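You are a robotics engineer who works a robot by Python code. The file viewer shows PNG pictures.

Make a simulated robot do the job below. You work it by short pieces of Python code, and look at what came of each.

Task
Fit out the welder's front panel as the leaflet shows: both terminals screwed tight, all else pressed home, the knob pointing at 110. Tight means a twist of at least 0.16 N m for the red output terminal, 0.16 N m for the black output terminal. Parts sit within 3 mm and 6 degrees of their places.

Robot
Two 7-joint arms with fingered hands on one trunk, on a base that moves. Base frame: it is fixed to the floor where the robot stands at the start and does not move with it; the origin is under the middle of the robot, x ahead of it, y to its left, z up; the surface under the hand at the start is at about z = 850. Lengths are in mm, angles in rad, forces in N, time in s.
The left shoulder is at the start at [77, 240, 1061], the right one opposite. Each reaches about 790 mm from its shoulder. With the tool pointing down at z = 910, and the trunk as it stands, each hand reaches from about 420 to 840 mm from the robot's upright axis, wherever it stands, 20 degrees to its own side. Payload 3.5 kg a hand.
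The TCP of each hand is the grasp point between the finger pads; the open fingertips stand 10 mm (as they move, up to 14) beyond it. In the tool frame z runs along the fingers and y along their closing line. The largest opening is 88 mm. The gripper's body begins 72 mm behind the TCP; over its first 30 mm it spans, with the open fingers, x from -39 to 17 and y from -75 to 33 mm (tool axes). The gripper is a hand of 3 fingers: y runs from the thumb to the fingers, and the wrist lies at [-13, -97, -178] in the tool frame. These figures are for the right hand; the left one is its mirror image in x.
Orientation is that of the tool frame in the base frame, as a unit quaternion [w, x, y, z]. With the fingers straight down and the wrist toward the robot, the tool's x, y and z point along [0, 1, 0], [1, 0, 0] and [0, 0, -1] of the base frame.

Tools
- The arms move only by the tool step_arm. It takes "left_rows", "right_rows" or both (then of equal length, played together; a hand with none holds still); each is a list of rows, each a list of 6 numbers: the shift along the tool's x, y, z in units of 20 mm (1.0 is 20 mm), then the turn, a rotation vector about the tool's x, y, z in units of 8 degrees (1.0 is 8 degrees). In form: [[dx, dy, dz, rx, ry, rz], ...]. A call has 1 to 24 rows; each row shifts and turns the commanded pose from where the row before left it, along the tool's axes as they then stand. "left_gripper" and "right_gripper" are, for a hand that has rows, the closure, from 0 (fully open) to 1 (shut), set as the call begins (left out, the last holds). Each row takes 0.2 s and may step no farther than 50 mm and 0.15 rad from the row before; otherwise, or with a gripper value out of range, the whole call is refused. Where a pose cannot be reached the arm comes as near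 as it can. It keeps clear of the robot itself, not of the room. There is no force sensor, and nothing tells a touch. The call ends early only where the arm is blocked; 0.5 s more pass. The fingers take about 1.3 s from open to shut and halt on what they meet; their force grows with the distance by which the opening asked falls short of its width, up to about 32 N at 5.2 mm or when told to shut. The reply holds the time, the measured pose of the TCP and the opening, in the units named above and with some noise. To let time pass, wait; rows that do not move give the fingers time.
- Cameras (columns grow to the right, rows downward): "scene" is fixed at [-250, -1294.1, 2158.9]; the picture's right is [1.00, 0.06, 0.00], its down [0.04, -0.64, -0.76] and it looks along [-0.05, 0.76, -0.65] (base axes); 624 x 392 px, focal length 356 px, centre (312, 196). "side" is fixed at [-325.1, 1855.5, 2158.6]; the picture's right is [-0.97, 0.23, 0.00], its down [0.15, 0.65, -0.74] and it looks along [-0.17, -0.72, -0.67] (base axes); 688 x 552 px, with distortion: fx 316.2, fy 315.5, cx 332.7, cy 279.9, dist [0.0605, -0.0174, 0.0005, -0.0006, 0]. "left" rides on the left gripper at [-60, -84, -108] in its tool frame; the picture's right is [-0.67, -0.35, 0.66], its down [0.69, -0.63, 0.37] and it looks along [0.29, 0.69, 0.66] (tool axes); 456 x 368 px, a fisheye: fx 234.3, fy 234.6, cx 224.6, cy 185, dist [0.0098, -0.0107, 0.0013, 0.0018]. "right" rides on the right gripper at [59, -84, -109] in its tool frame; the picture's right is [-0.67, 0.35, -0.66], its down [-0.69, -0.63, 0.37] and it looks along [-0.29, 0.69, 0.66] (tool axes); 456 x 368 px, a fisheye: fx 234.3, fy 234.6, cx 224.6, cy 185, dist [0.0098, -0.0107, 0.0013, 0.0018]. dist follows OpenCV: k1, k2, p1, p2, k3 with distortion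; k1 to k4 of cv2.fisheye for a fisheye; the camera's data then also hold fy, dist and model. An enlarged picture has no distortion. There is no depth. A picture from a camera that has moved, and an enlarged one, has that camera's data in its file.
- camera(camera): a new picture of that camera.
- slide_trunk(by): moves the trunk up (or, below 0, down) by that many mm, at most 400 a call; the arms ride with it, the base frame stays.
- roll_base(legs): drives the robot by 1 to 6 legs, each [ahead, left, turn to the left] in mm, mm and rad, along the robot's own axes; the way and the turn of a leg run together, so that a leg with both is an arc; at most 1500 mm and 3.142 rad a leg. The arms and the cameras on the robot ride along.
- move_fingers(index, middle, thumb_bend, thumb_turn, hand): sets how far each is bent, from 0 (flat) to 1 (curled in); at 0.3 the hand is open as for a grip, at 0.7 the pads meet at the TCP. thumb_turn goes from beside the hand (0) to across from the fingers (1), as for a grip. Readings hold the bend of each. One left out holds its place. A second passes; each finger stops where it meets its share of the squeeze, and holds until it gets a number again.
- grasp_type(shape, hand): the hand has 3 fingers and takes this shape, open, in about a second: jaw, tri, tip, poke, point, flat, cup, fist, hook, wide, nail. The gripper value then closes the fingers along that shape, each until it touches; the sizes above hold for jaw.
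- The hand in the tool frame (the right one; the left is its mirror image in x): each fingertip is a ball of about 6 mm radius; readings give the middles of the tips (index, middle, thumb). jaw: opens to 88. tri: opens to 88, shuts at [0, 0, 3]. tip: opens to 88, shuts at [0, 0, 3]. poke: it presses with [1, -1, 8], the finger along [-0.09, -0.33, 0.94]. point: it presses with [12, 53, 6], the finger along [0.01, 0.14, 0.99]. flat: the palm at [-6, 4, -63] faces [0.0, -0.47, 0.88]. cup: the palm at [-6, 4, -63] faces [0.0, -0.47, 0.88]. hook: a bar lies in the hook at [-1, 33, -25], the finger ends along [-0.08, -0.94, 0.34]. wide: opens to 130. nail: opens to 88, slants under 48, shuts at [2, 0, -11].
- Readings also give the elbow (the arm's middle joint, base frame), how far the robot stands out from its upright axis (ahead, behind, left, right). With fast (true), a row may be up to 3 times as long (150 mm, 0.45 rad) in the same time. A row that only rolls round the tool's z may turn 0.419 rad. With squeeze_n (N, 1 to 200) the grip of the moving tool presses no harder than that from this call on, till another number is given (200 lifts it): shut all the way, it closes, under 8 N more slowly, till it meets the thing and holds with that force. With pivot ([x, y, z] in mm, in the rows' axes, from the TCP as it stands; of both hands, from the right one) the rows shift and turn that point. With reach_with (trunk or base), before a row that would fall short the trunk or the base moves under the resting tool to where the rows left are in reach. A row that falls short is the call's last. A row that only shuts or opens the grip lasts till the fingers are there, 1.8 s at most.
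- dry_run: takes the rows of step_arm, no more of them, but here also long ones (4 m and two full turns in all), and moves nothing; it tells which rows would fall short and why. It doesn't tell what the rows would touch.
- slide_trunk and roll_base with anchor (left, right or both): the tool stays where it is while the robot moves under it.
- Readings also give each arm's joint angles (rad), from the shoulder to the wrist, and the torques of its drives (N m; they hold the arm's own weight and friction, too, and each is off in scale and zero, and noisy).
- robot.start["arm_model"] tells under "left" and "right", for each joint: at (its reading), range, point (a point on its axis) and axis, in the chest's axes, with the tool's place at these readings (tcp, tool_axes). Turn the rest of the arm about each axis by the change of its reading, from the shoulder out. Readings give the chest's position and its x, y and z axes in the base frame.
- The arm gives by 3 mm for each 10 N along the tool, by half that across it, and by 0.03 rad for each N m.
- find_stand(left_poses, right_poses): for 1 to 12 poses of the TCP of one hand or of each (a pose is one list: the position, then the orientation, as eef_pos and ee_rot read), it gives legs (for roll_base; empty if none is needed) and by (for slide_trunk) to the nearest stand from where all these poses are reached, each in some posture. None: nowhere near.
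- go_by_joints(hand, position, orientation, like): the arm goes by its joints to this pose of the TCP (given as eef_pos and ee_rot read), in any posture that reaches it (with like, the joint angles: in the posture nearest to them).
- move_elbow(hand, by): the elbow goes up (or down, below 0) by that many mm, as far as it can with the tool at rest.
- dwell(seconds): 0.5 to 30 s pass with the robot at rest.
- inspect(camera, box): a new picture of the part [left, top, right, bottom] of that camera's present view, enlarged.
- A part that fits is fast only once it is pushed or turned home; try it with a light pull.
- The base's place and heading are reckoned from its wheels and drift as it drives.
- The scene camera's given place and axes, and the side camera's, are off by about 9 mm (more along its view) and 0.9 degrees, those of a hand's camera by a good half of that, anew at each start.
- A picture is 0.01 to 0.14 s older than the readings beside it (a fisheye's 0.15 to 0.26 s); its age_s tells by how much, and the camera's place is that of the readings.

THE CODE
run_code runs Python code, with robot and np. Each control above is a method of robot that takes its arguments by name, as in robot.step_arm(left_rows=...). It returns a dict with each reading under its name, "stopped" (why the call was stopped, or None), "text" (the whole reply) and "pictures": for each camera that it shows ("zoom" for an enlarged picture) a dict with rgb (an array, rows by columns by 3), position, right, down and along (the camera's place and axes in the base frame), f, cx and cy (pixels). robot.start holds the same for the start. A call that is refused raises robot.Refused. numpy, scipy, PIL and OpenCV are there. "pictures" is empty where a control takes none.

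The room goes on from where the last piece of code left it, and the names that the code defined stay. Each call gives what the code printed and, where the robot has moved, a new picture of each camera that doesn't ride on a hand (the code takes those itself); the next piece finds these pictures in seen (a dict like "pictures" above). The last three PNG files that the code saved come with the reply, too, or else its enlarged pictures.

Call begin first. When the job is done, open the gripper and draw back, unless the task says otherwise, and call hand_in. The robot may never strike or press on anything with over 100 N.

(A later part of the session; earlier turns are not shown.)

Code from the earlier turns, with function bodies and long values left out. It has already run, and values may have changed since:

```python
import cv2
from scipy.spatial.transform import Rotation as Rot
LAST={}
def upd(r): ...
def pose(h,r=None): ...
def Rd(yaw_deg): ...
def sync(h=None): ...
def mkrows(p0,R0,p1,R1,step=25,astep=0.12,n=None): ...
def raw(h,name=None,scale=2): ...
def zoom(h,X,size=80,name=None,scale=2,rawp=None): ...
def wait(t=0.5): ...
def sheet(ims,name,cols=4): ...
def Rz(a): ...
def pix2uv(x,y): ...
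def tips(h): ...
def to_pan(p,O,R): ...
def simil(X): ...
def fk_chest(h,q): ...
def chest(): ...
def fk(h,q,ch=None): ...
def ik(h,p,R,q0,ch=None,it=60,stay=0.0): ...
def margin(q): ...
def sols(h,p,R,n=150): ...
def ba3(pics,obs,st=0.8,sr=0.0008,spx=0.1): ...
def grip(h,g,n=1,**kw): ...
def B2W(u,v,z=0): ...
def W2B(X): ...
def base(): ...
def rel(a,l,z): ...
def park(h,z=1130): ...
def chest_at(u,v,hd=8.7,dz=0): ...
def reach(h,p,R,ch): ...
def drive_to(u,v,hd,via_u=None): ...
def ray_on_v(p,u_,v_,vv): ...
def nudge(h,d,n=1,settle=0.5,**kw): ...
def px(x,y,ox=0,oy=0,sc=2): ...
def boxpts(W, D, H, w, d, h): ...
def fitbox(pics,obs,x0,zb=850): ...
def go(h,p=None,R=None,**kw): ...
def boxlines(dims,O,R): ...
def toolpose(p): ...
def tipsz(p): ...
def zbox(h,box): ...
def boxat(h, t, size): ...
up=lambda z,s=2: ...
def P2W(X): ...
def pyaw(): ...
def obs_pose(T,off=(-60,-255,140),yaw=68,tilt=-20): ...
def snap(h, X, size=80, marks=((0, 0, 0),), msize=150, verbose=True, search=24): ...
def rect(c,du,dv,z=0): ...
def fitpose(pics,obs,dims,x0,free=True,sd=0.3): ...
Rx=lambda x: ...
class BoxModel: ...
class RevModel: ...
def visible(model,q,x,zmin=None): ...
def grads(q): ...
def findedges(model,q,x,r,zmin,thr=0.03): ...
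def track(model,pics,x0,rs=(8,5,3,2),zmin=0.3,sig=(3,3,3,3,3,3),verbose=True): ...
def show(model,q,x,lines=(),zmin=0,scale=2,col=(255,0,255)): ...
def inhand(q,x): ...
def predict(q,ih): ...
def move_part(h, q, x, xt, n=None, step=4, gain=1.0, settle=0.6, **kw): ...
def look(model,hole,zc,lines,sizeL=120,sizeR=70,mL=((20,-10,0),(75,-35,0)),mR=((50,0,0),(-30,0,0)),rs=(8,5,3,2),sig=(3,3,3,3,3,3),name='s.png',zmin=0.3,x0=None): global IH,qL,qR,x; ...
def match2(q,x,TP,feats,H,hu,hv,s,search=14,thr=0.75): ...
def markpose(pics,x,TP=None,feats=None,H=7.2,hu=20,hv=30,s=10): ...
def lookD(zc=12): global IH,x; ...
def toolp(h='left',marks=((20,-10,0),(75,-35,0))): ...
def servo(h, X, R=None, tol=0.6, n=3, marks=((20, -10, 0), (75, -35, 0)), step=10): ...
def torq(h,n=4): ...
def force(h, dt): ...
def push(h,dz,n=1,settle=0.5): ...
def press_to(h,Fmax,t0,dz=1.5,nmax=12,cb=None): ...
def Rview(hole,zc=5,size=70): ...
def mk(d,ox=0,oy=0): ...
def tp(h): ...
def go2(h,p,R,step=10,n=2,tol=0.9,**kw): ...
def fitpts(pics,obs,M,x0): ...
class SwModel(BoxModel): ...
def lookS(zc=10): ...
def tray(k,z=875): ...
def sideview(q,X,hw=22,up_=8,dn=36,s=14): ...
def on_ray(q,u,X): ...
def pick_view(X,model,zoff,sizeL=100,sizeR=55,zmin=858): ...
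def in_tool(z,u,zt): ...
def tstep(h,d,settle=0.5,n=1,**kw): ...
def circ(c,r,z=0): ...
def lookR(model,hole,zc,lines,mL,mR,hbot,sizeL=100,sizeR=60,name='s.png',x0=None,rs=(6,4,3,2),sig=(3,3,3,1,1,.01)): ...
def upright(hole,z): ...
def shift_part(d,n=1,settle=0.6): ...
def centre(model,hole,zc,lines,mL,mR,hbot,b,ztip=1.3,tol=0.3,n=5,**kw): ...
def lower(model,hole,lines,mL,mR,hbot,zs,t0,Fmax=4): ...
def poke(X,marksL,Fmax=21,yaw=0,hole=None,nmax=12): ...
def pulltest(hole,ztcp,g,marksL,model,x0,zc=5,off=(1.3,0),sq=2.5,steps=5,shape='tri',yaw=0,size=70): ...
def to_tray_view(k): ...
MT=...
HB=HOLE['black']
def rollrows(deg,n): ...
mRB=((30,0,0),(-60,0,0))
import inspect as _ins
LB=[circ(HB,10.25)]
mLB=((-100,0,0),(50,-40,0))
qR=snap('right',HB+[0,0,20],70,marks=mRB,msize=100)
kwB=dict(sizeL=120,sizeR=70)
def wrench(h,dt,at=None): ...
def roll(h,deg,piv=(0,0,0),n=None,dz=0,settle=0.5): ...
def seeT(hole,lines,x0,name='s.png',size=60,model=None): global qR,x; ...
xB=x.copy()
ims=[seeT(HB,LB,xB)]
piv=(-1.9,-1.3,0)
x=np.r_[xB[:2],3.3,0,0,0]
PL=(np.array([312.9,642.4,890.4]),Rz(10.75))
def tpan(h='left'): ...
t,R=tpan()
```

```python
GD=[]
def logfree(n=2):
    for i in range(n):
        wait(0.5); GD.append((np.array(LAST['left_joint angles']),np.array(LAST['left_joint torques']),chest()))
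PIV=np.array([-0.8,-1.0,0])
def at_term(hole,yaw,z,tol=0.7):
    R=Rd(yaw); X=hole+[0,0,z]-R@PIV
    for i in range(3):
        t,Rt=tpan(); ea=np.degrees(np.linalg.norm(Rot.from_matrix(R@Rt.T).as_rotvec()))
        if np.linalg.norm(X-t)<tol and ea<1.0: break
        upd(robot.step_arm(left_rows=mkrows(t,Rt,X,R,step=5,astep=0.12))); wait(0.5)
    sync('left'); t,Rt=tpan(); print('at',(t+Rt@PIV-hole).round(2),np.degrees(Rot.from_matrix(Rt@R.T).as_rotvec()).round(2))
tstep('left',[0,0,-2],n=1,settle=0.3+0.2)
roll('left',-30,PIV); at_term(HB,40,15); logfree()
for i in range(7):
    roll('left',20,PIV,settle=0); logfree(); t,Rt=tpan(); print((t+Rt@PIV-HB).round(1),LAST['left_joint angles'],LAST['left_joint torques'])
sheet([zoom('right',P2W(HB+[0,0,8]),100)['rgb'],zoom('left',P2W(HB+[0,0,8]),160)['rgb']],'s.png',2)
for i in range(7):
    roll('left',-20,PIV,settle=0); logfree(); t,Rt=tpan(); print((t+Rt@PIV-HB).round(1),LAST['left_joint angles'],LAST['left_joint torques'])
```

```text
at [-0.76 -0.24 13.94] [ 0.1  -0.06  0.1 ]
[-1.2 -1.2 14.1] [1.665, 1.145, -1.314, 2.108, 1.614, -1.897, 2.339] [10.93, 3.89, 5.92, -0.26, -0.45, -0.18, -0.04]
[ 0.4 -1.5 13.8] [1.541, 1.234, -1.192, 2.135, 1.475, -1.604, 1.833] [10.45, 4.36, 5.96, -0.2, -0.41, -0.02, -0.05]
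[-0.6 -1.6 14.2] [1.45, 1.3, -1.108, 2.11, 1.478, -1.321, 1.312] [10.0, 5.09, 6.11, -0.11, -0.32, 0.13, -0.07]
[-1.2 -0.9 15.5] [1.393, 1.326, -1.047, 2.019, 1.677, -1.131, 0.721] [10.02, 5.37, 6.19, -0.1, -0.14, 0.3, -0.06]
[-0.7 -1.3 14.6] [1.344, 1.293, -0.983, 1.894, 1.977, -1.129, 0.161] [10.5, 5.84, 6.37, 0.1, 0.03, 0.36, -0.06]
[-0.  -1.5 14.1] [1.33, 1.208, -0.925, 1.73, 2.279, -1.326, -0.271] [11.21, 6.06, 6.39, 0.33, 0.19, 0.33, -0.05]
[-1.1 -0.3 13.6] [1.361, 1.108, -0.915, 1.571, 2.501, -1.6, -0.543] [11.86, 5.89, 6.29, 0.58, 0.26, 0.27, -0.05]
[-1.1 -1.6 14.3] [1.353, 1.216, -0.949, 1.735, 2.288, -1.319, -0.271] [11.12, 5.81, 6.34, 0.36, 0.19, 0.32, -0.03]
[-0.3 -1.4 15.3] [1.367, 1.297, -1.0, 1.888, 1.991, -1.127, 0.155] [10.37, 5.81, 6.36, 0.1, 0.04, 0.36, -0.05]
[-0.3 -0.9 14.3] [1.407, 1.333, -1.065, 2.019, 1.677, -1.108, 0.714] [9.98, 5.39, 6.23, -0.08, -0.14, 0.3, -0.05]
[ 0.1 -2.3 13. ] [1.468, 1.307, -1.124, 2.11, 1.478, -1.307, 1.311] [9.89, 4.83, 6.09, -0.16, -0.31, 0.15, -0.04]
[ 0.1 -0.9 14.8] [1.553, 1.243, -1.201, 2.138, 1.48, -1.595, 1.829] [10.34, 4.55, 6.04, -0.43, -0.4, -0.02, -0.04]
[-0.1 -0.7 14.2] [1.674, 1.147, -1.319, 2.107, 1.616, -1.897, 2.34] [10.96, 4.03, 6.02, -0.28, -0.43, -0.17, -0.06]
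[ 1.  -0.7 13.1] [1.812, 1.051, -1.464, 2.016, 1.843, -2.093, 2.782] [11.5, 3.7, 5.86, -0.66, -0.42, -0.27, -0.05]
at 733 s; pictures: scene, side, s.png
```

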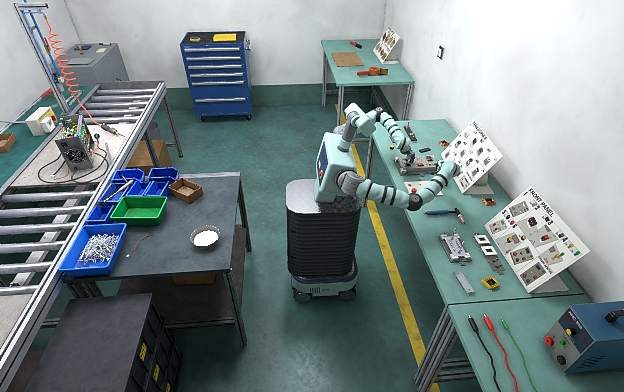

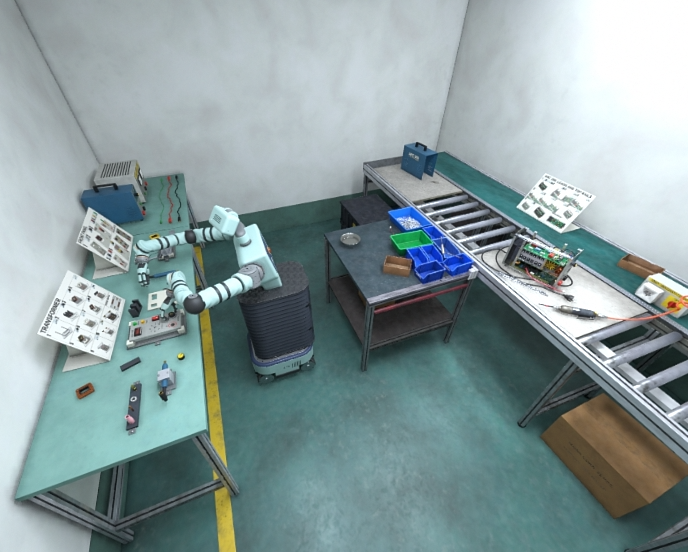

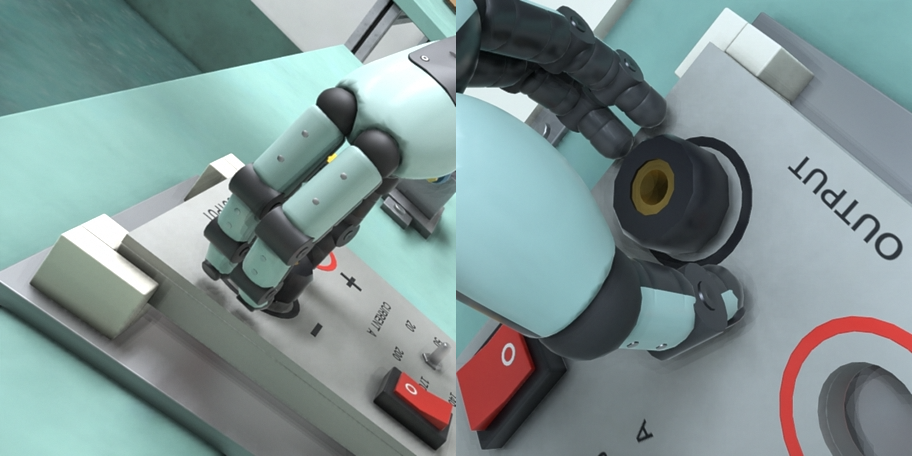

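```python
def yawof(q,ch=None):
    p,R,_,_=fk('left',q,ch); y=PL[1].T@R[:,1]; return np.arctan2(y[1],y[0])
def feats(a): return np.array([1,np.cos(a),np.sin(a),np.cos(2*a),np.sin(2*a),np.cos(3*a),np.sin(3*a)])
def fitbase():
    global CB
    A=np.array([feats(yawof(q,ch)) for q,t,ch in GD]); T=np.array([t for q,t,ch in GD])
    CB=np.linalg.solve(A.T@A+np.diag([1e-6,1e-4,1e-4,1e-3,1e-3,1e-2,1e-2]),A.T@T); print('resid',(T-A@CB).std(0).round(3))
fitbase()
p,R,pts,axs=fk('left',LAST['left_joint angles']); print('j7 axis in tool',R.T@axs[6],R.T@(pts[6]-p))
def load(n=2,quiet=False):
    a=[];ys=[]
    for i in range(n):
        wait(0.5); y=yawof(LAST['left_joint angles']); ys.append(y); a.append(np.array(LAST['left_joint torques'])-feats(y)@CB)
    dt=np.mean(a,0); p,R,pts,axs=fk('left',LAST['left_joint angles']); c=p+R@np.array([0,-1,4.])
    J=np.hstack([np.cross(axs,c-pts)/1000,axs]); w=1/np.array([.15,.15,.08,.1,.02,.02,.015])
    A=np.vstack([J*w[:,None],np.diag([0,0,0,1/.06,1/.06,0])[3:5]]); W=np.linalg.lstsq(A,np.r_[dt*w,0,0],rcond=None)[0]
    Ft=R.T@W[:3]; Mt=R.T@W[3:]
    if not quiet: print('yaw %.0f'%np.degrees(np.mean(ys)),'F tool',Ft.round(1),'M tool',Mt.round(3),'dt7 %.3f'%dt[6],'w',LAST['left_width'])
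    return Ft,Mt,dt[6],np.degrees(np.mean(ys))
at_term(HB,35,14.5); load()
grip('left',1.0,squeeze_n=12); load()
for i in range(6):
    roll('left',22,PIV,settle=0,dz=0.1); load()
print(LAST['left_fingertips'])
```

```text
resid [0.13 0.16 0.06 0.08 0.01 0.02 0.02]
j7 axis in tool [-0.  -0.6 -0.8] [  12.68  -63.72 -133.92]
at [-0.   -0.22 15.25] [ 0.12  0.19 -0.16]
yaw 35 F tool [-0.1  0.   0.1] M tool [ 0.01  0.04 -0.04] dt7 0.010 w 43.4
yaw 35 F tool [-0.9 -0.4 -0.3] M tool [ 0.01  0.01 -0.01] dt7 0.030 w 21.9
yaw 13 F tool [ 0.6 -0.6  1.3] M tool [-0.    0.04 -0.01] dt7 -0.051 w 21.0
yaw -9 F tool [ 0.6 -3.5 -1.4] M tool [-0.02  0.   -0.02] dt7 -0.033 w 22.0
yaw -31 F tool [ 1.2 -1.2 -1.7] M tool [ 0.03  0.04 -0.02] dt7 -0.049 w 22.0
yaw -53 F tool [ 0.2 -6.  -1.6] M tool [ 0.09 -0.03  0.05] dt7 -0.078 w 21.5
yaw -75 F tool [-4.6 -7.3 -1.2] M tool [ 0.04 -0.02  0.1 ] dt7 0.027 w 21.4
yaw -97 F tool [-6.7 -5.8 -1.9] M tool [ 0.06 -0.02  0.09] dt7 0.116 w 21.1
[[-7.1, 16.7, 3.7], [6.9, 14.3, 3.7], [1.8, -19.1, 1.9]]
at 753 s; pictures: scene, side
```

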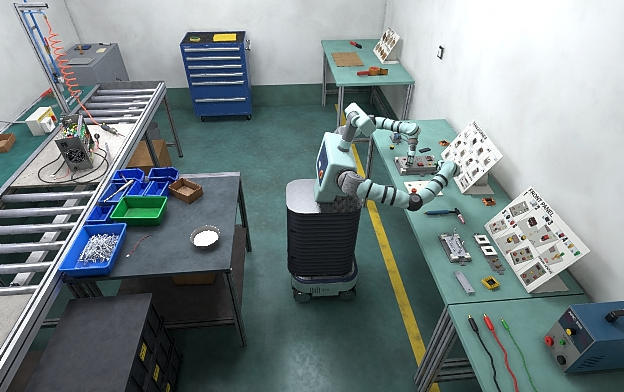

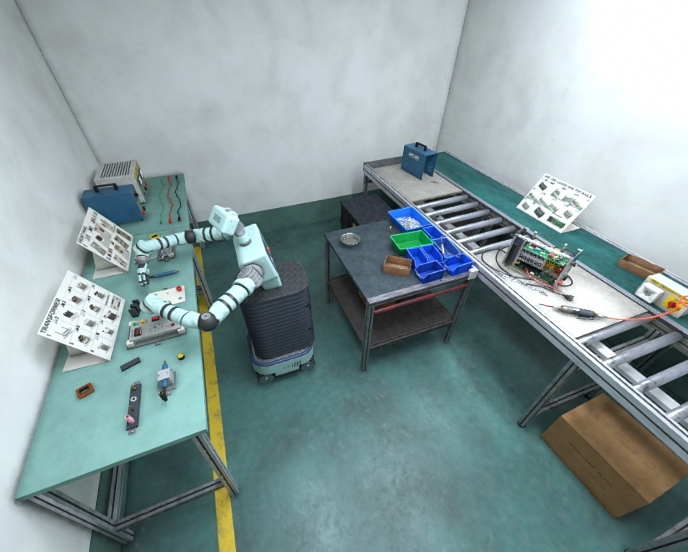

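```python
PIV=np.array([-1.6,-1.2,0])
def rollc(deg,Ft,Fz=2.5,n=None,gain=0.6):
    n=n or max(1,int(np.ceil(abs(deg)/6)))
    d=np.array([-Ft[0]/6,-Ft[1]/6,(Fz-Ft[2])/3.3])*gain; d=np.clip(d,-1.2,1.2); d[2]+=1.5*deg/360
    rows=[[0,0,0,0,0,deg/8/n] for i in range(n)]; rows[0][:3]=[float(v) for v in d/20]
    r=upd(robot.step_arm(left_rows=rows,pivot=[float(v) for v in PIV])); sync('left')
    if r['stopped']: print('STOPPED',r['stopped'])
def regrip(hole,lines,z0,back,zt=None,yaw0=35):
    grip('left',0.5); tstep('left',[0,0,-1],n=1,settle=0)
    roll('left',-(back-25),PIV,n=int(back/16)+1); 
    im=seeT(hole,lines,np.r_[hole[:2]+[0,-0.2],z0,0,0,0],size=50)
    roll('left',-25,PIV,n=2)
    at_term(hole,yaw0,max(12.6,x[2]+11.5)); return im
def stroke(chunks=6,deg=22,sq=12,Mstop=0.13):
    grip('left',1.0,squeeze_n=sq); F,M,d7,y=load(); tot=0
    for i in range(chunks):
        rollc(deg,F); tot+=deg; F,M,d7,y=load()
        if M[2]>Mstop: print('twist rising'); return tot,True
    return tot,False
ims=[regrip(HB,LB,2.8,132)]
tot,tight=stroke()
```

```text
z 1.58 xy [0.08 2.64] panel [313.52 642.1  889.85] [-0.02 -0.17 10.69]
at [-0.57 -0.11 13.4 ] [ 0.1  -0.06  0.09]
yaw 35 F tool [-0.1 -0.8  0.3] M tool [ 0.01  0.01 -0.02] dt7 0.000 w 21.4
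yaw 13 F tool [ 1.8 -0.4 -0.8] M tool [-0.04  0.1  -0.07] dt7 -0.061 w 21.1
yaw -9 F tool [ 3.2 -0.5  1.2] M tool [0.01 0.03 0.01] dt7 -0.143 w 21.0
yaw -31 F tool [ 0.4 -1.8  1.7] M tool [ 0.03 -0.01  0.02] dt7 -0.054 w 19.5
yaw -53 F tool [ 0.7 -1.8  1.6] M tool [ 0.03  0.04 -0.01] dt7 -0.063 w 19.3
yaw -75 F tool [-1.5 -2.5  1.6] M tool [ 0.04 -0.01  0.03] dt7 -0.003 w 19.6
yaw -97 F tool [-0.1 -1.3  1.4] M tool [ 0.04  0.03 -0.01] dt7 -0.024 w 19.7
at 778 s; pictures: scene, side, 2159_zoom.png, 2160_zoom.png, 2161_zoom.png
```

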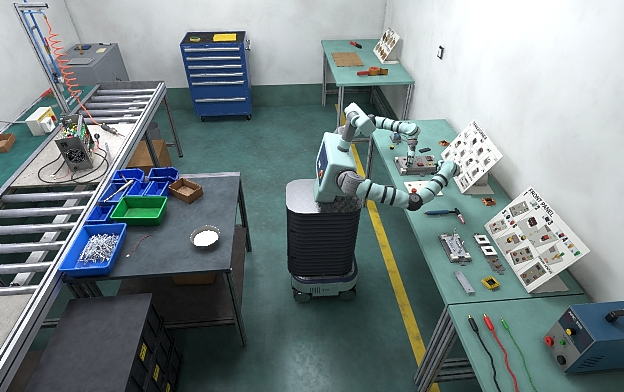

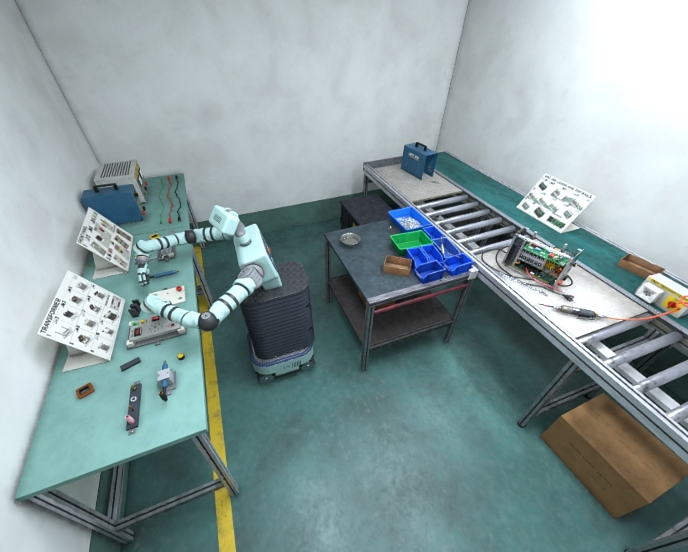

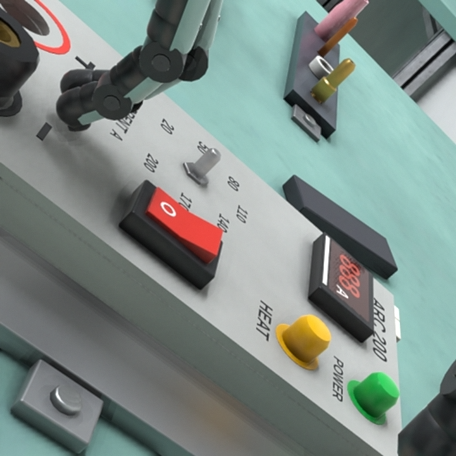

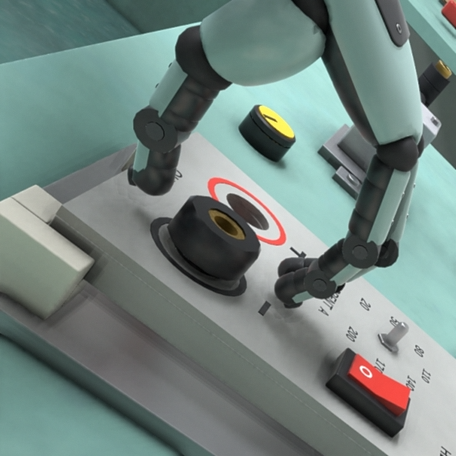

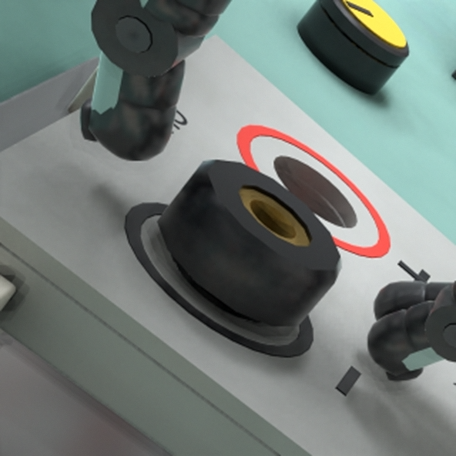

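```python
def seeT(hole,lines,x0,name='s.png',size=60,model=None):
    global qR,x
    model=model or MT
    qR=snap('right',hole+[0,0,8],size,marks=mRB,msize=100,verbose=False)
    x=track(model,[qR],x0,rs=(6,4,3,2),sig=(.001,.001,3,.001,.001,.001),verbose=False)
    print('   z',round(x[2],2),'xy',x[:2]-hole[:2],'panel',qR['L'][0],np.degrees(Rot.from_matrix(qR['L'][1]).as_rotvec()))
    return show(model,qR,x,lines,scale=1)
ims=[]; z0=2.25
for k in range(2):
    ims.append(regrip(HB,LB,z0,tot)); z0=x[2]-0.55
    tot,tight=stroke()
    if tight: break
sheet(ims,'s.png',2)
```

```text
z 2.34 xy [ 0.  -0.2] panel [313.89 641.59 889.8 ] [ 0.02 -0.17 10.51]
at [ 0.04 -0.37 13.61] [ 0.1  -0.06 -0.16]
yaw 35 F tool [ 0.  -0.8 -0.6] M tool [-0.02  0.01 -0.01] dt7 0.005 w 19.0
yaw 13 F tool [ 1.2  0.9 -0.5] M tool [0.02 0.06 0.  ] dt7 -0.066 w 19.6
yaw -9 F tool [ 0.9 -3.7  1.2] M tool [0.02 0.01 0.03] dt7 -0.108 w 20.5
yaw -31 F tool [-0.2 -4.4  0.6] M tool [0.04 0.02 0.03] dt7 -0.074 w 20.5
yaw -53 F tool [ 0.9 -3.5  1.7] M tool [ 0.03 -0.    0.05] dt7 -0.113 w 20.6
yaw -75 F tool [ 1.9 -2.   0.8] M tool [ 0.07 -0.    0.05] dt7 -0.118 w 20.2
yaw -97 F tool [ 0.5 -4.7  2.7] M tool [ 0.09 -0.01  0.04] dt7 -0.099 w 19.9
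   z 1.85 xy [ 0.  -0.2] panel [313.66 642.16 889.78] [ 0.04 -0.18 10.73]
at [ 1.05  0.34 13.44] [ 0.19 -0.12 -0.16]
yaw 35 F tool [-0.4 -1.3  0.3] M tool [ 0.02  0.04 -0.02] dt7 -0.010 w 22.1
yaw 13 F tool [ 0.6 -2.2  2.4] M tool [-0.04  0.13 -0.07] dt7 -0.076 w 21.6
yaw -9 F tool [ 1.  -0.7  1.4] M tool [ 0.09  0.12 -0.06] dt7 -0.073 w 21.2
yaw -31 F tool [ 0.6 -1.2  1.7] M tool [ 0.06  0.02 -0.01] dt7 -0.049 w 21.2
yaw -53 F tool [ 0.7 -2.3  1.4] M tool [0.07 0.03 0.  ] dt7 -0.073 w 21.1
yaw -75 F tool [ 1.8 -3.6  0.4] M tool [0.01 0.   0.03] dt7 -0.118 w 21.8
yaw -97 F tool [ 0.7 -3.1  0.9] M tool [ 0.07 -0.05  0.07] dt7 -0.079 w 21.7
at 826 s; pictures: scene, side, s.png
```

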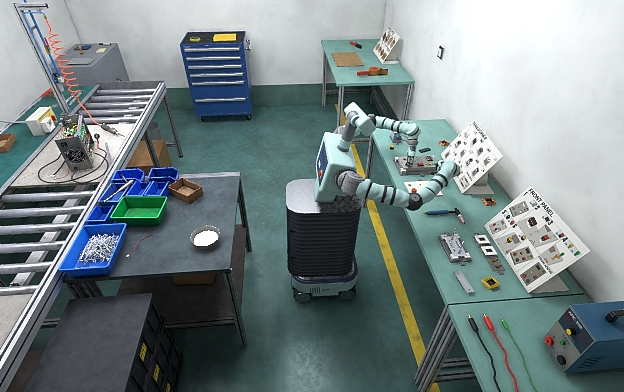

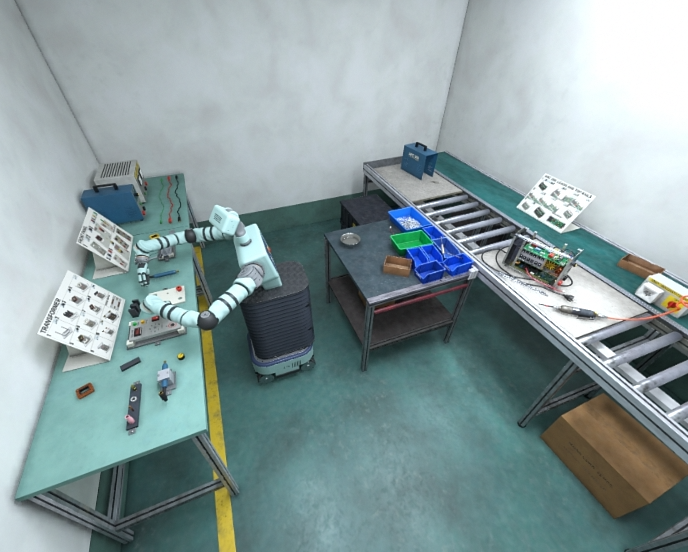

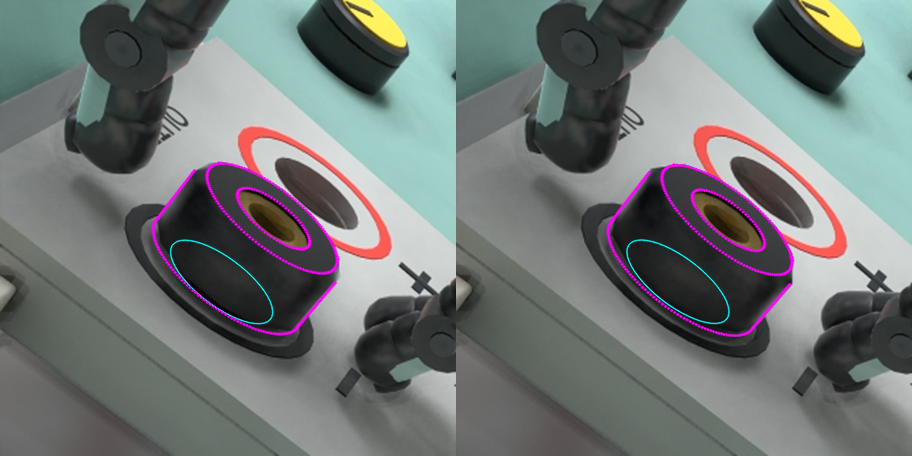

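```python
ims=[]
ims.append(regrip(HB,LB,z0,tot)); z0=x[2]-0.55
tot,tight=stroke(chunks=9,deg=14.5)
sheet(ims,'s.png',1)
```

```text
z 1.19 xy [ 0.  -0.2] panel [314.12 641.91 889.68] [-0.02 -0.16 10.67]
at [-0.35  0.47 13.81] [ 0.03  0.25 -0.16]
yaw 35 F tool [-0.3  0.7  0. ] M tool [-0.04  0.07 -0.03] dt7 0.005 w 20.4
yaw 21 F tool [-0.7 -0.2 -1.3] M tool [ 0.    0.09 -0.05] dt7 0.017 w 21.3
yaw 6 F tool [0.8 0.4 1.6] M tool [-0.02  0.12 -0.07] dt7 -0.053 w 21.3
yaw -9 F tool [ 0.4 -1.2  1.9] M tool [ 0.04 -0.    0.04] dt7 -0.073 w 20.3
yaw -23 F tool [ 0.8 -0.8 -0.4] M tool [ 0.04  0.05 -0.01] dt7 -0.055 w 21.0
yaw -37 F tool [ 0.1 -1.8  2. ] M tool [ 0.17 -0.01  0.05] dt7 -0.069 w 19.5
yaw -52 F tool [-0.8 -3.9  1.2] M tool [ 0.08 -0.04  0.06] dt7 -0.047 w 19.2
yaw -66 F tool [-2.  -2.9  2.3] M tool [ 0.05 -0.04  0.06] dt7 -0.002 w 19.3
yaw -81 F tool [-2.8 -3.2  1.3] M tool [ 0.06 -0.08  0.09] dt7 0.033 w 19.8
yaw -96 F tool [-2.6 -3.9  2. ] M tool [ 0.06 -0.06  0.07] dt7 0.014 w 19.8
at 856 s; pictures: scene, side, s.png
```

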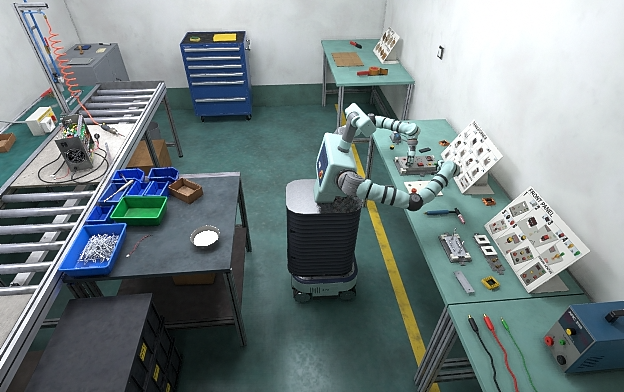

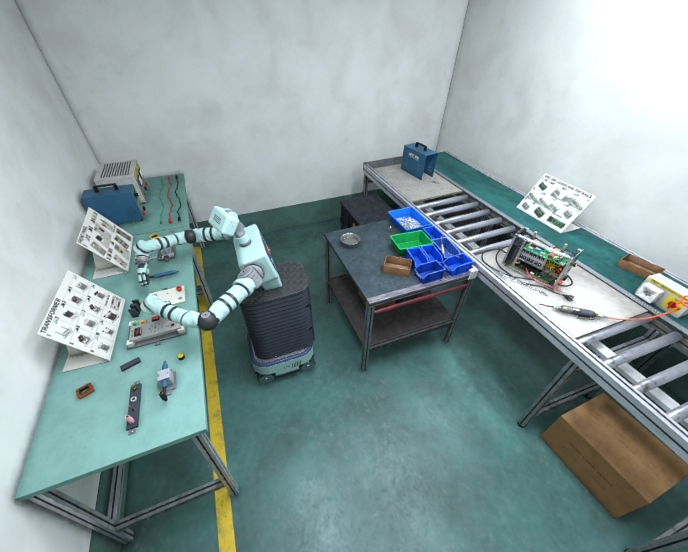

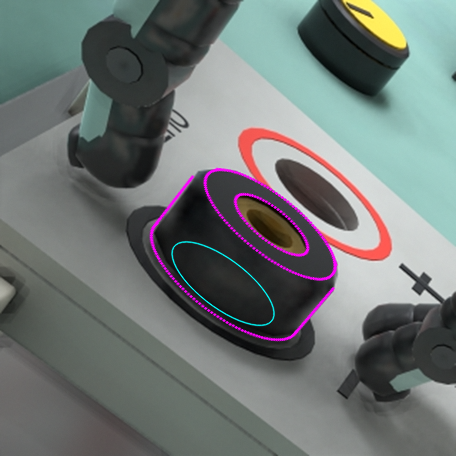

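```python
_load=load
def load(n=2,quiet=False):
    F,M,d7,y=_load(n,True); M=M.copy(); Me=M[2]+0.75*M[1]
    if not quiet: print('yaw %.0f'%y,'F tool',F.round(1),'M tool',M.round(2),'TWIST %.3f'%Me,'w',LAST['left_width'])
    M[2]=Me; return F,M,d7,y
ims=[]
ims.append(regrip(HB,LB,z0,tot)); z0=x[2]-0.55
tot,tight=stroke(chunks=11,deg=12,Mstop=0.11)
sheet(ims,'s.png',1)
```

```text
z 0.72 xy [ 0.  -0.2] panel [313.72 641.77 889.7 ] [ 0.01 -0.17 10.64]
at [ 2.06  0.47 11.84] [ 0.25 -0.03 -0.06]
yaw 35 F tool [-0.7 -0.1 -0.3] M tool [ 0.01  0.09 -0.06] TWIST 0.015 w 21.4
yaw 23 F tool [ 1.2 -0.1  1.8] M tool [ 0.    0.07 -0.02] TWIST 0.029 w 20.0
yaw 11 F tool [3.7 0.8 0.2] M tool [-0.01  0.11 -0.06] TWIST 0.023 w 19.9
yaw -1 F tool [ 4.3 -0.5  0.9] M tool [ 0.08  0.09 -0.02] TWIST 0.049 w 20.6
yaw -13 F tool [ 4.1 -0.9  1.6] M tool [0.1  0.04 0.01] TWIST 0.035 w 20.4
yaw -25 F tool [ 3.6 -1.2  1.4] M tool [ 0.1   0.05 -0.01] TWIST 0.025 w 19.9
yaw -37 F tool [ 3.2 -1.8  2.8] M tool [0.11 0.04 0.01] TWIST 0.040 w 19.6
yaw -49 F tool [ 3.5 -2.3  3.2] M tool [ 0.13 -0.02  0.05] TWIST 0.032 w 19.6
yaw -61 F tool [ 2.8 -3.7  2.8] M tool [ 0.14 -0.02  0.04] TWIST 0.021 w 20.2
yaw -73 F tool [ 3.  -3.8  0.9] M tool [ 0.11 -0.02  0.04] TWIST 0.025 w 20.5
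yaw -85 F tool [ 1.6 -4.   2.7] M tool [ 0.09 -0.05  0.05] TWIST 0.012 w 20.6
yaw -97 F tool [ 1.5 -4.5  0.7] M tool [ 0.07 -0.05  0.07] TWIST 0.027 w 20.6
at 886 s; pictures: scene, side, s.png
```

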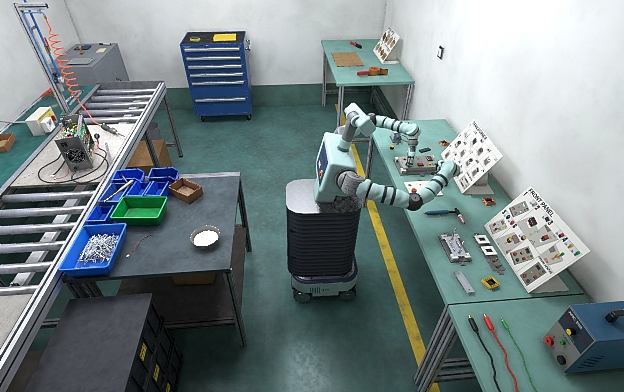

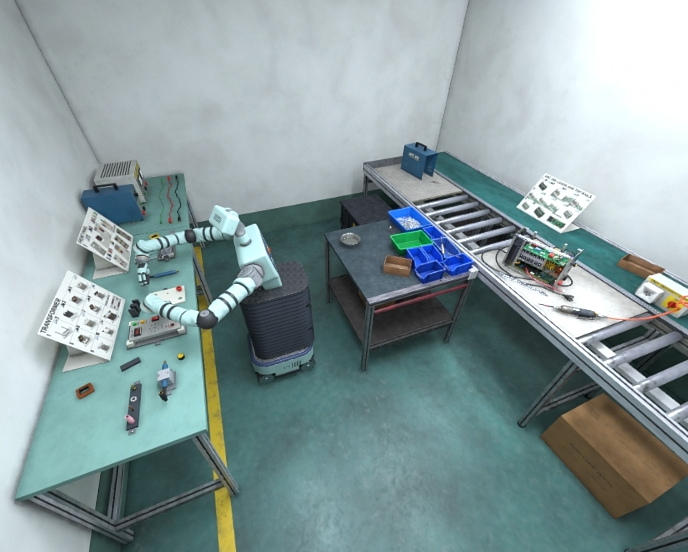

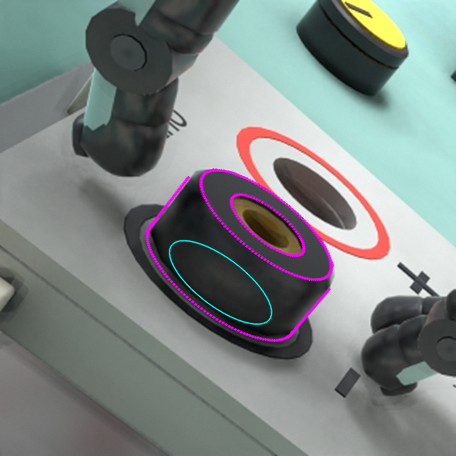

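```python
def tpan(h='left',n=4):
    ts=[];Rs=[]
    for i in range(n):
        p=raw(h); t,R=toolpose(p); ts.append(t); Rs.append(R)
    ts.append(pose(h)[0]); Rs.append(pose(h)[1])
    R=Rot.from_matrix(np.array(Rs)).mean().as_matrix(); 
    tpan.sd=np.std(ts,0)
    return PL[1].T@(np.mean(ts,0)-PL[0]),PL[1].T@R
def regrip(hole,lines,z0,back,zt=None,yaw0=35):
    grip('left',0.5); tstep('left',[0,0,-1.5],n=1,settle=0)
    roll('left',-(back-25),PIV,n=int(back/16)+1); 
    im=seeT(hole,lines,np.r_[hole[:2]+[0,-0.2],z0,0,0,0],size=50)
    roll('left',-25,PIV,n=2)
    at_term(hole,yaw0,max(13.0,x[2]+11.5),tol=0.9); return im
ims=[]
ims.append(regrip(HB,LB,z0,tot)); print(tpan.sd); z0=x[2]
tot,tight=stroke(chunks=14,deg=8,Mstop=0.09)
sheet(ims,'s.png',1)
```

```text
z 0.13 xy [ 0.  -0.2] panel [314.74 641.71 889.88] [-0.03 -0.21 10.59]
at [-0.33  0.69 12.91] [-0.25  0.01  0.43]
[0.23 0.8  0.15]
yaw 35 F tool [-1.1  1.1 -0.7] M tool [ 0.01  0.06 -0.04] TWIST 0.006 w 23.1
yaw 27 F tool [-1.6  0.9 -0.2] M tool [-0.01  0.09 -0.03] TWIST 0.036 w 22.2
yaw 20 F tool [-0.4  0.3  2. ] M tool [-0.01  0.12 -0.04] TWIST 0.044 w 22.1
yaw 12 F tool [-0.6  0.2  1.7] M tool [ 0.01  0.08 -0.02] TWIST 0.047 w 22.6
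yaw 3 F tool [-0.6  0.1  2.2] M tool [ 0.08  0.06 -0.01] TWIST 0.036 w 22.5
yaw -5 F tool [-0.5  0.7  4.2] M tool [ 0.07  0.07 -0.01] TWIST 0.036 w 22.7
yaw -13 F tool [-2.9  0.8  1.7] M tool [0.07 0.04 0.03] TWIST 0.065 w 22.5
yaw -20 F tool [-2.1  0.8  2.4] M tool [ 0.1   0.06 -0.  ] TWIST 0.040 w 22.4
yaw -28 F tool [-1.9  1.1  0.5] M tool [ 0.12  0.09 -0.03] TWIST 0.034 w 22.3
yaw -36 F tool [-1.3 -0.1  2.6] M tool [ 0.1  -0.01  0.04] TWIST 0.038 w 22.0
yaw -45 F tool [-1.6  0.6  0.5] M tool [ 0.13 -0.11  0.1 ] TWIST 0.020 w 21.9
yaw -52 F tool [-2.2 -0.8  2.5] M tool [ 0.06 -0.02  0.06] TWIST 0.041 w 22.5
yaw -61 F tool [-2.7 -1.8  4.2] M tool [ 0.06 -0.08  0.09] TWIST 0.038 w 22.8
yaw -69 F tool [-3.6 -0.3  2.6] M tool [ 0.06 -0.12  0.1 ] TWIST 0.015 w 22.5
yaw -77 F tool [-2.4 -0.1  2.4] M tool [ 0.06 -0.17  0.16] TWIST 0.040 w 22.5
at 923 s; pictures: scene, side, s.png
```

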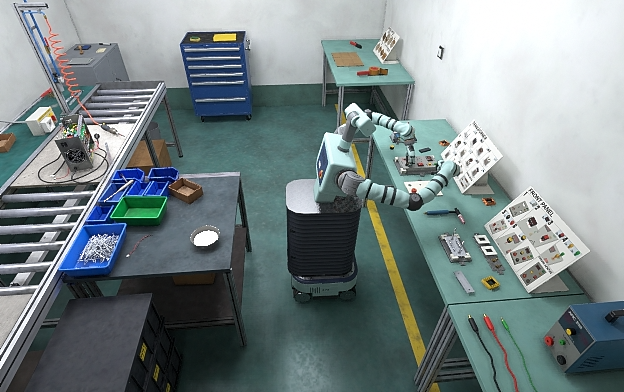

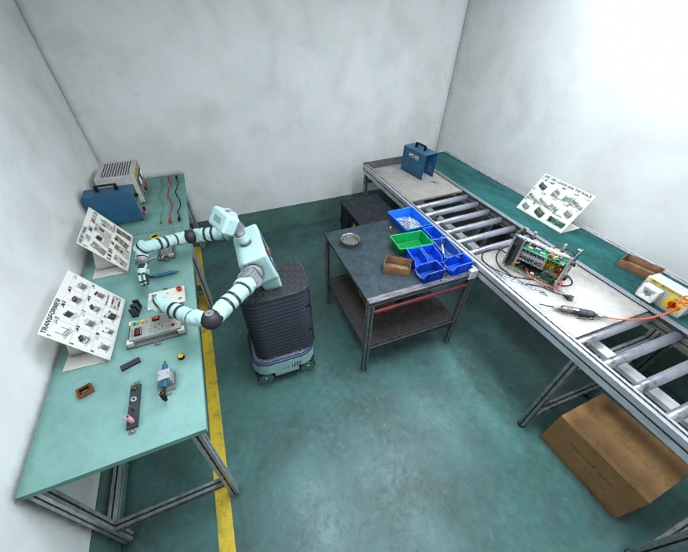

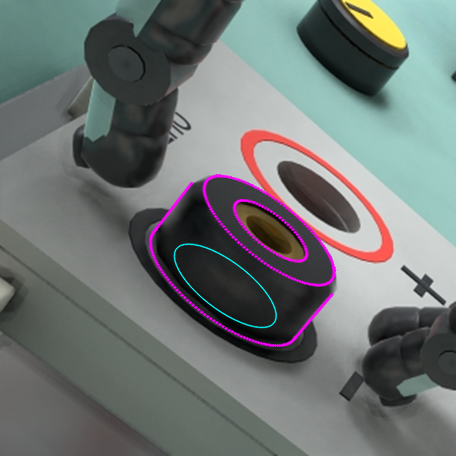

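```python
im=regrip(HB,LB,-0.3,tot); z0=x[2]
big=cv2.resize(qR['rgb'],None,fx=2,fy=2,interpolation=cv2.INTER_CUBIC); big=(255*(big/255.)**0.6).astype(np.uint8)
sheet([show(MT,qR,x,LB),big],'s.png',2)
tot,tight=stroke(chunks=15,deg=8,Mstop=0.09)
```

```text
z -0.31 xy [ 0.  -0.2] panel [314.01 640.91 889.66] [-0.02 -0.17 10.68]
at [-0.17  0.63 12.73] [ 0.29 -0.25 -0.18]
yaw 35 F tool [-0.9  0.6  0.8] M tool [ 0.01  0.14 -0.07] TWIST 0.030 w 21.5
yaw 27 F tool [-0.8  0.5 -0.1] M tool [-0.02  0.13 -0.04] TWIST 0.059 w 21.8
yaw 19 F tool [-0.1 -0.7  2.1] M tool [ 0.02  0.03 -0.01] TWIST 0.011 w 21.2
yaw 11 F tool [-0.8  0.8 -0.3] M tool [ 0.04  0.11 -0.02] TWIST 0.065 w 21.5
yaw 3 F tool [-1.7  0.3 -0.4] M tool [ 0.05  0.12 -0.02] TWIST 0.067 w 22.2
yaw -5 F tool [-0.6  0.3  0.7] M tool [ 0.08  0.07 -0.03] TWIST 0.024 w 21.6
yaw -13 F tool [ 0.  -3.2  1.2] M tool [0.08 0.01 0.05] TWIST 0.064 w 20.6
yaw -21 F tool [-0.3 -2.8  1.6] M tool [ 0.15  0.07 -0.02] TWIST 0.035 w 21.2
yaw -29 F tool [-0.2 -1.3  2.6] M tool [0.15 0.04 0.01] TWIST 0.045 w 21.1
yaw -37 F tool [-2.3 -4.3  4.7] M tool [ 0.13 -0.02  0.08] TWIST 0.068 w 21.1
yaw -45 F tool [-2.1 -2.9  2.1] M tool [ 0.14 -0.03  0.11] TWIST 0.087 w 21.1
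yaw -53 F tool [-2.8 -2.4  1.7] M tool [ 0.08 -0.06  0.19] TWIST 0.141 w 20.8
twist rising
at 955 s; pictures: scene, side, s.png
```

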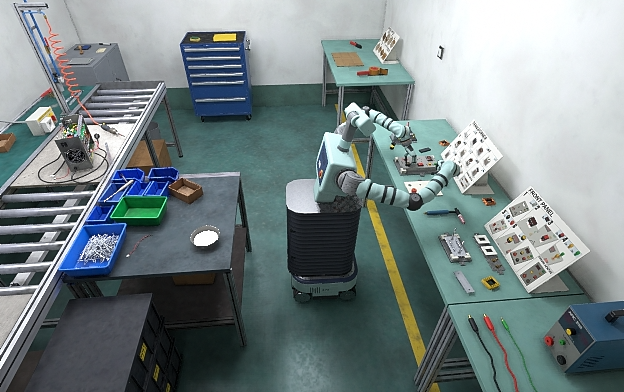

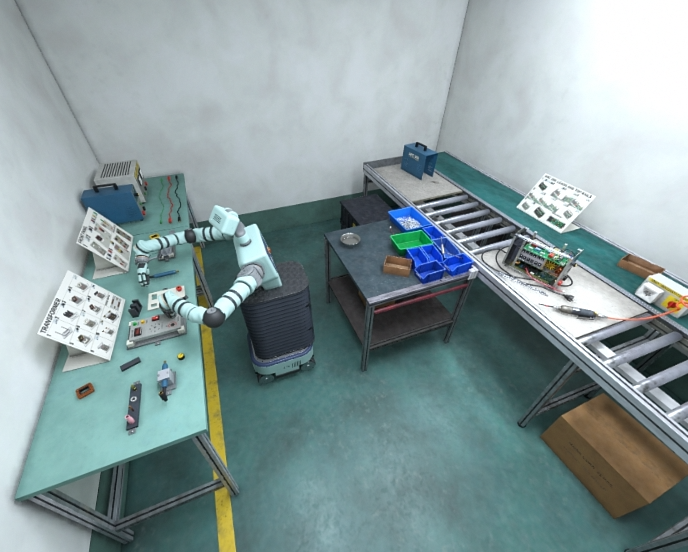

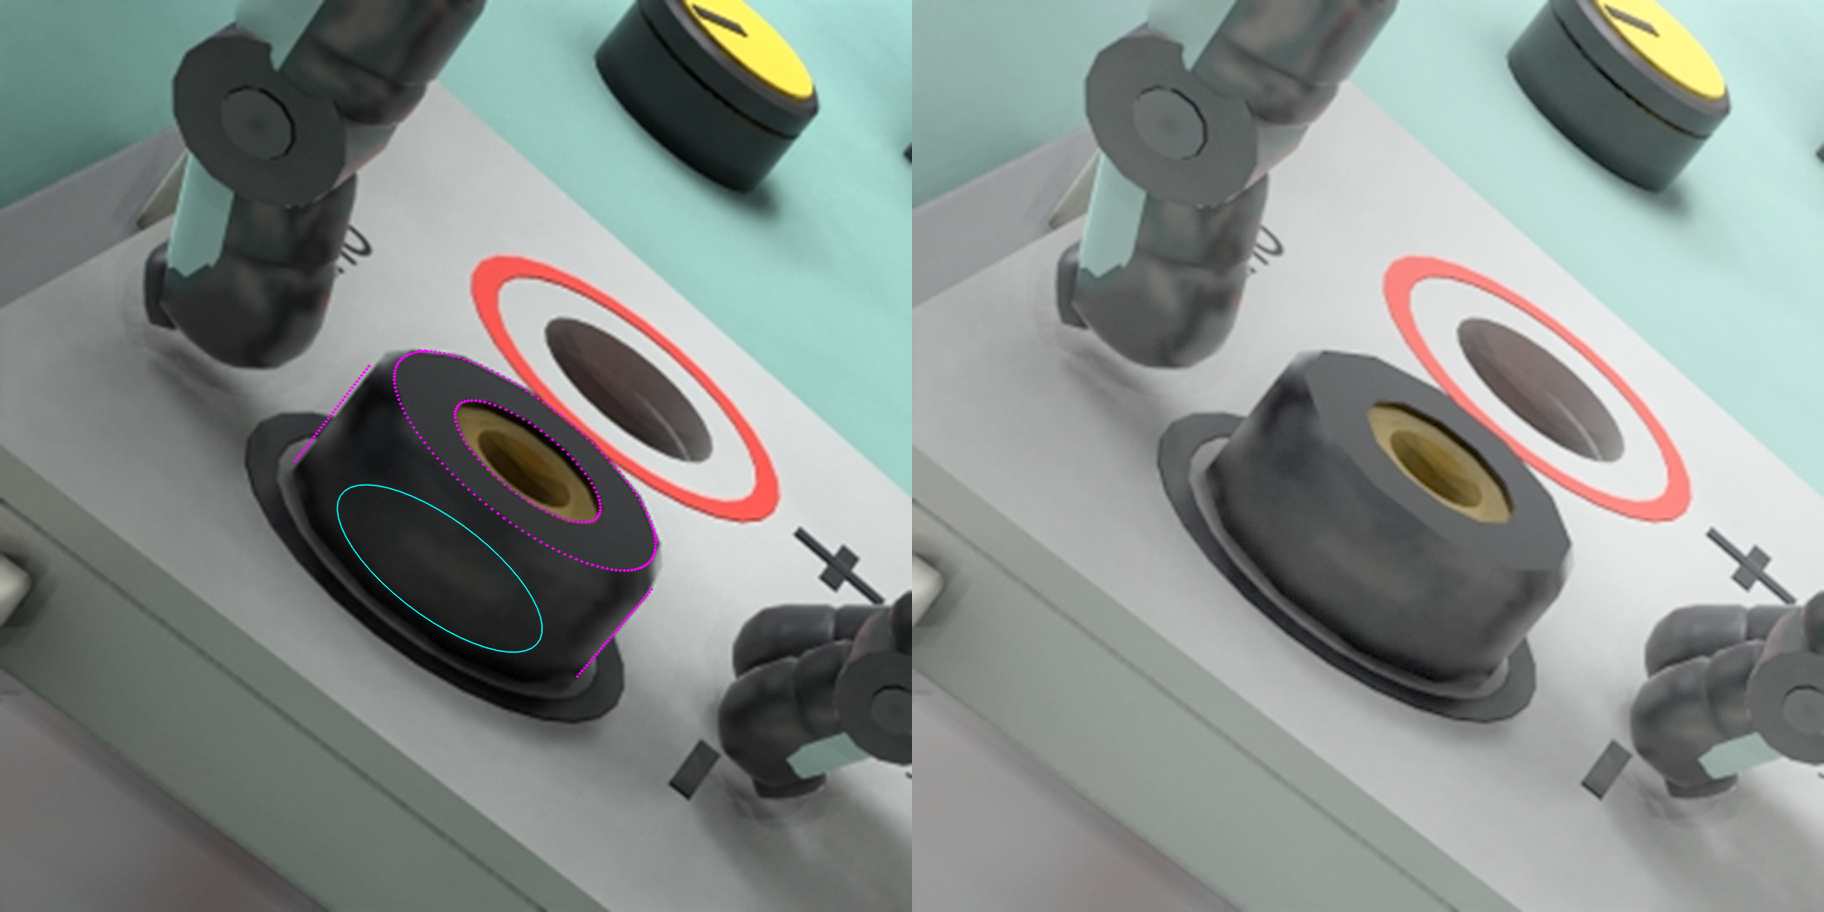

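```python
def inhand_pic():
    rp=raw('left'); t,R=toolpose(rp); return zoom('left',t+R@[-1.6,-1.2,0],90,rawp=rp)['rgb']
F,M,d7,y=load(4); ims=[inhand_pic()]
for i in range(8):
    rollc(4,F); F,M,d7,y=load(4); ims.append(inhand_pic())
    if M[2]>0.27: break
print(LAST['left_fingertips'])
sheet(ims[:8] if len(ims)<=8 else ims[1:],'s.png',4)
```

```text
yaw -53 F tool [-2.5 -2.7  1.6] M tool [ 0.1  -0.09  0.21] TWIST 0.145 w 20.3
yaw -57 F tool [-3.2 -3.1  2.3] M tool [ 0.1  -0.08  0.19] TWIST 0.128 w 19.7
yaw -61 F tool [-3.7 -1.7  3.9] M tool [ 0.12 -0.04  0.17] TWIST 0.137 w 20.9
yaw -65 F tool [-2.6 -3.   2. ] M tool [ 0.12 -0.1   0.26] TWIST 0.180 w 21.0
yaw -69 F tool [-3.9 -3.4  3.8] M tool [ 0.12 -0.09  0.24] TWIST 0.177 w 21.0
yaw -73 F tool [-5.2 -4.1  1.9] M tool [ 0.11 -0.14  0.21] TWIST 0.105 w 17.9
yaw -77 F tool [-6.4 -3.5  2.4] M tool [ 0.05 -0.11  0.2 ] TWIST 0.115 w 17.9
yaw -81 F tool [-3.2 -2.   2.9] M tool [ 0.06 -0.1   0.2 ] TWIST 0.128 w 17.8
yaw -85 F tool [-4.7 -3.   1. ] M tool [ 0.07 -0.1   0.24] TWIST 0.167 w 17.7
[[-7.1, 16.5, 3.1], [7.7, 9.4, 3.1], [0.3, -16.9, 2.5]]
at 978 s; pictures: scene, side, s.png
```

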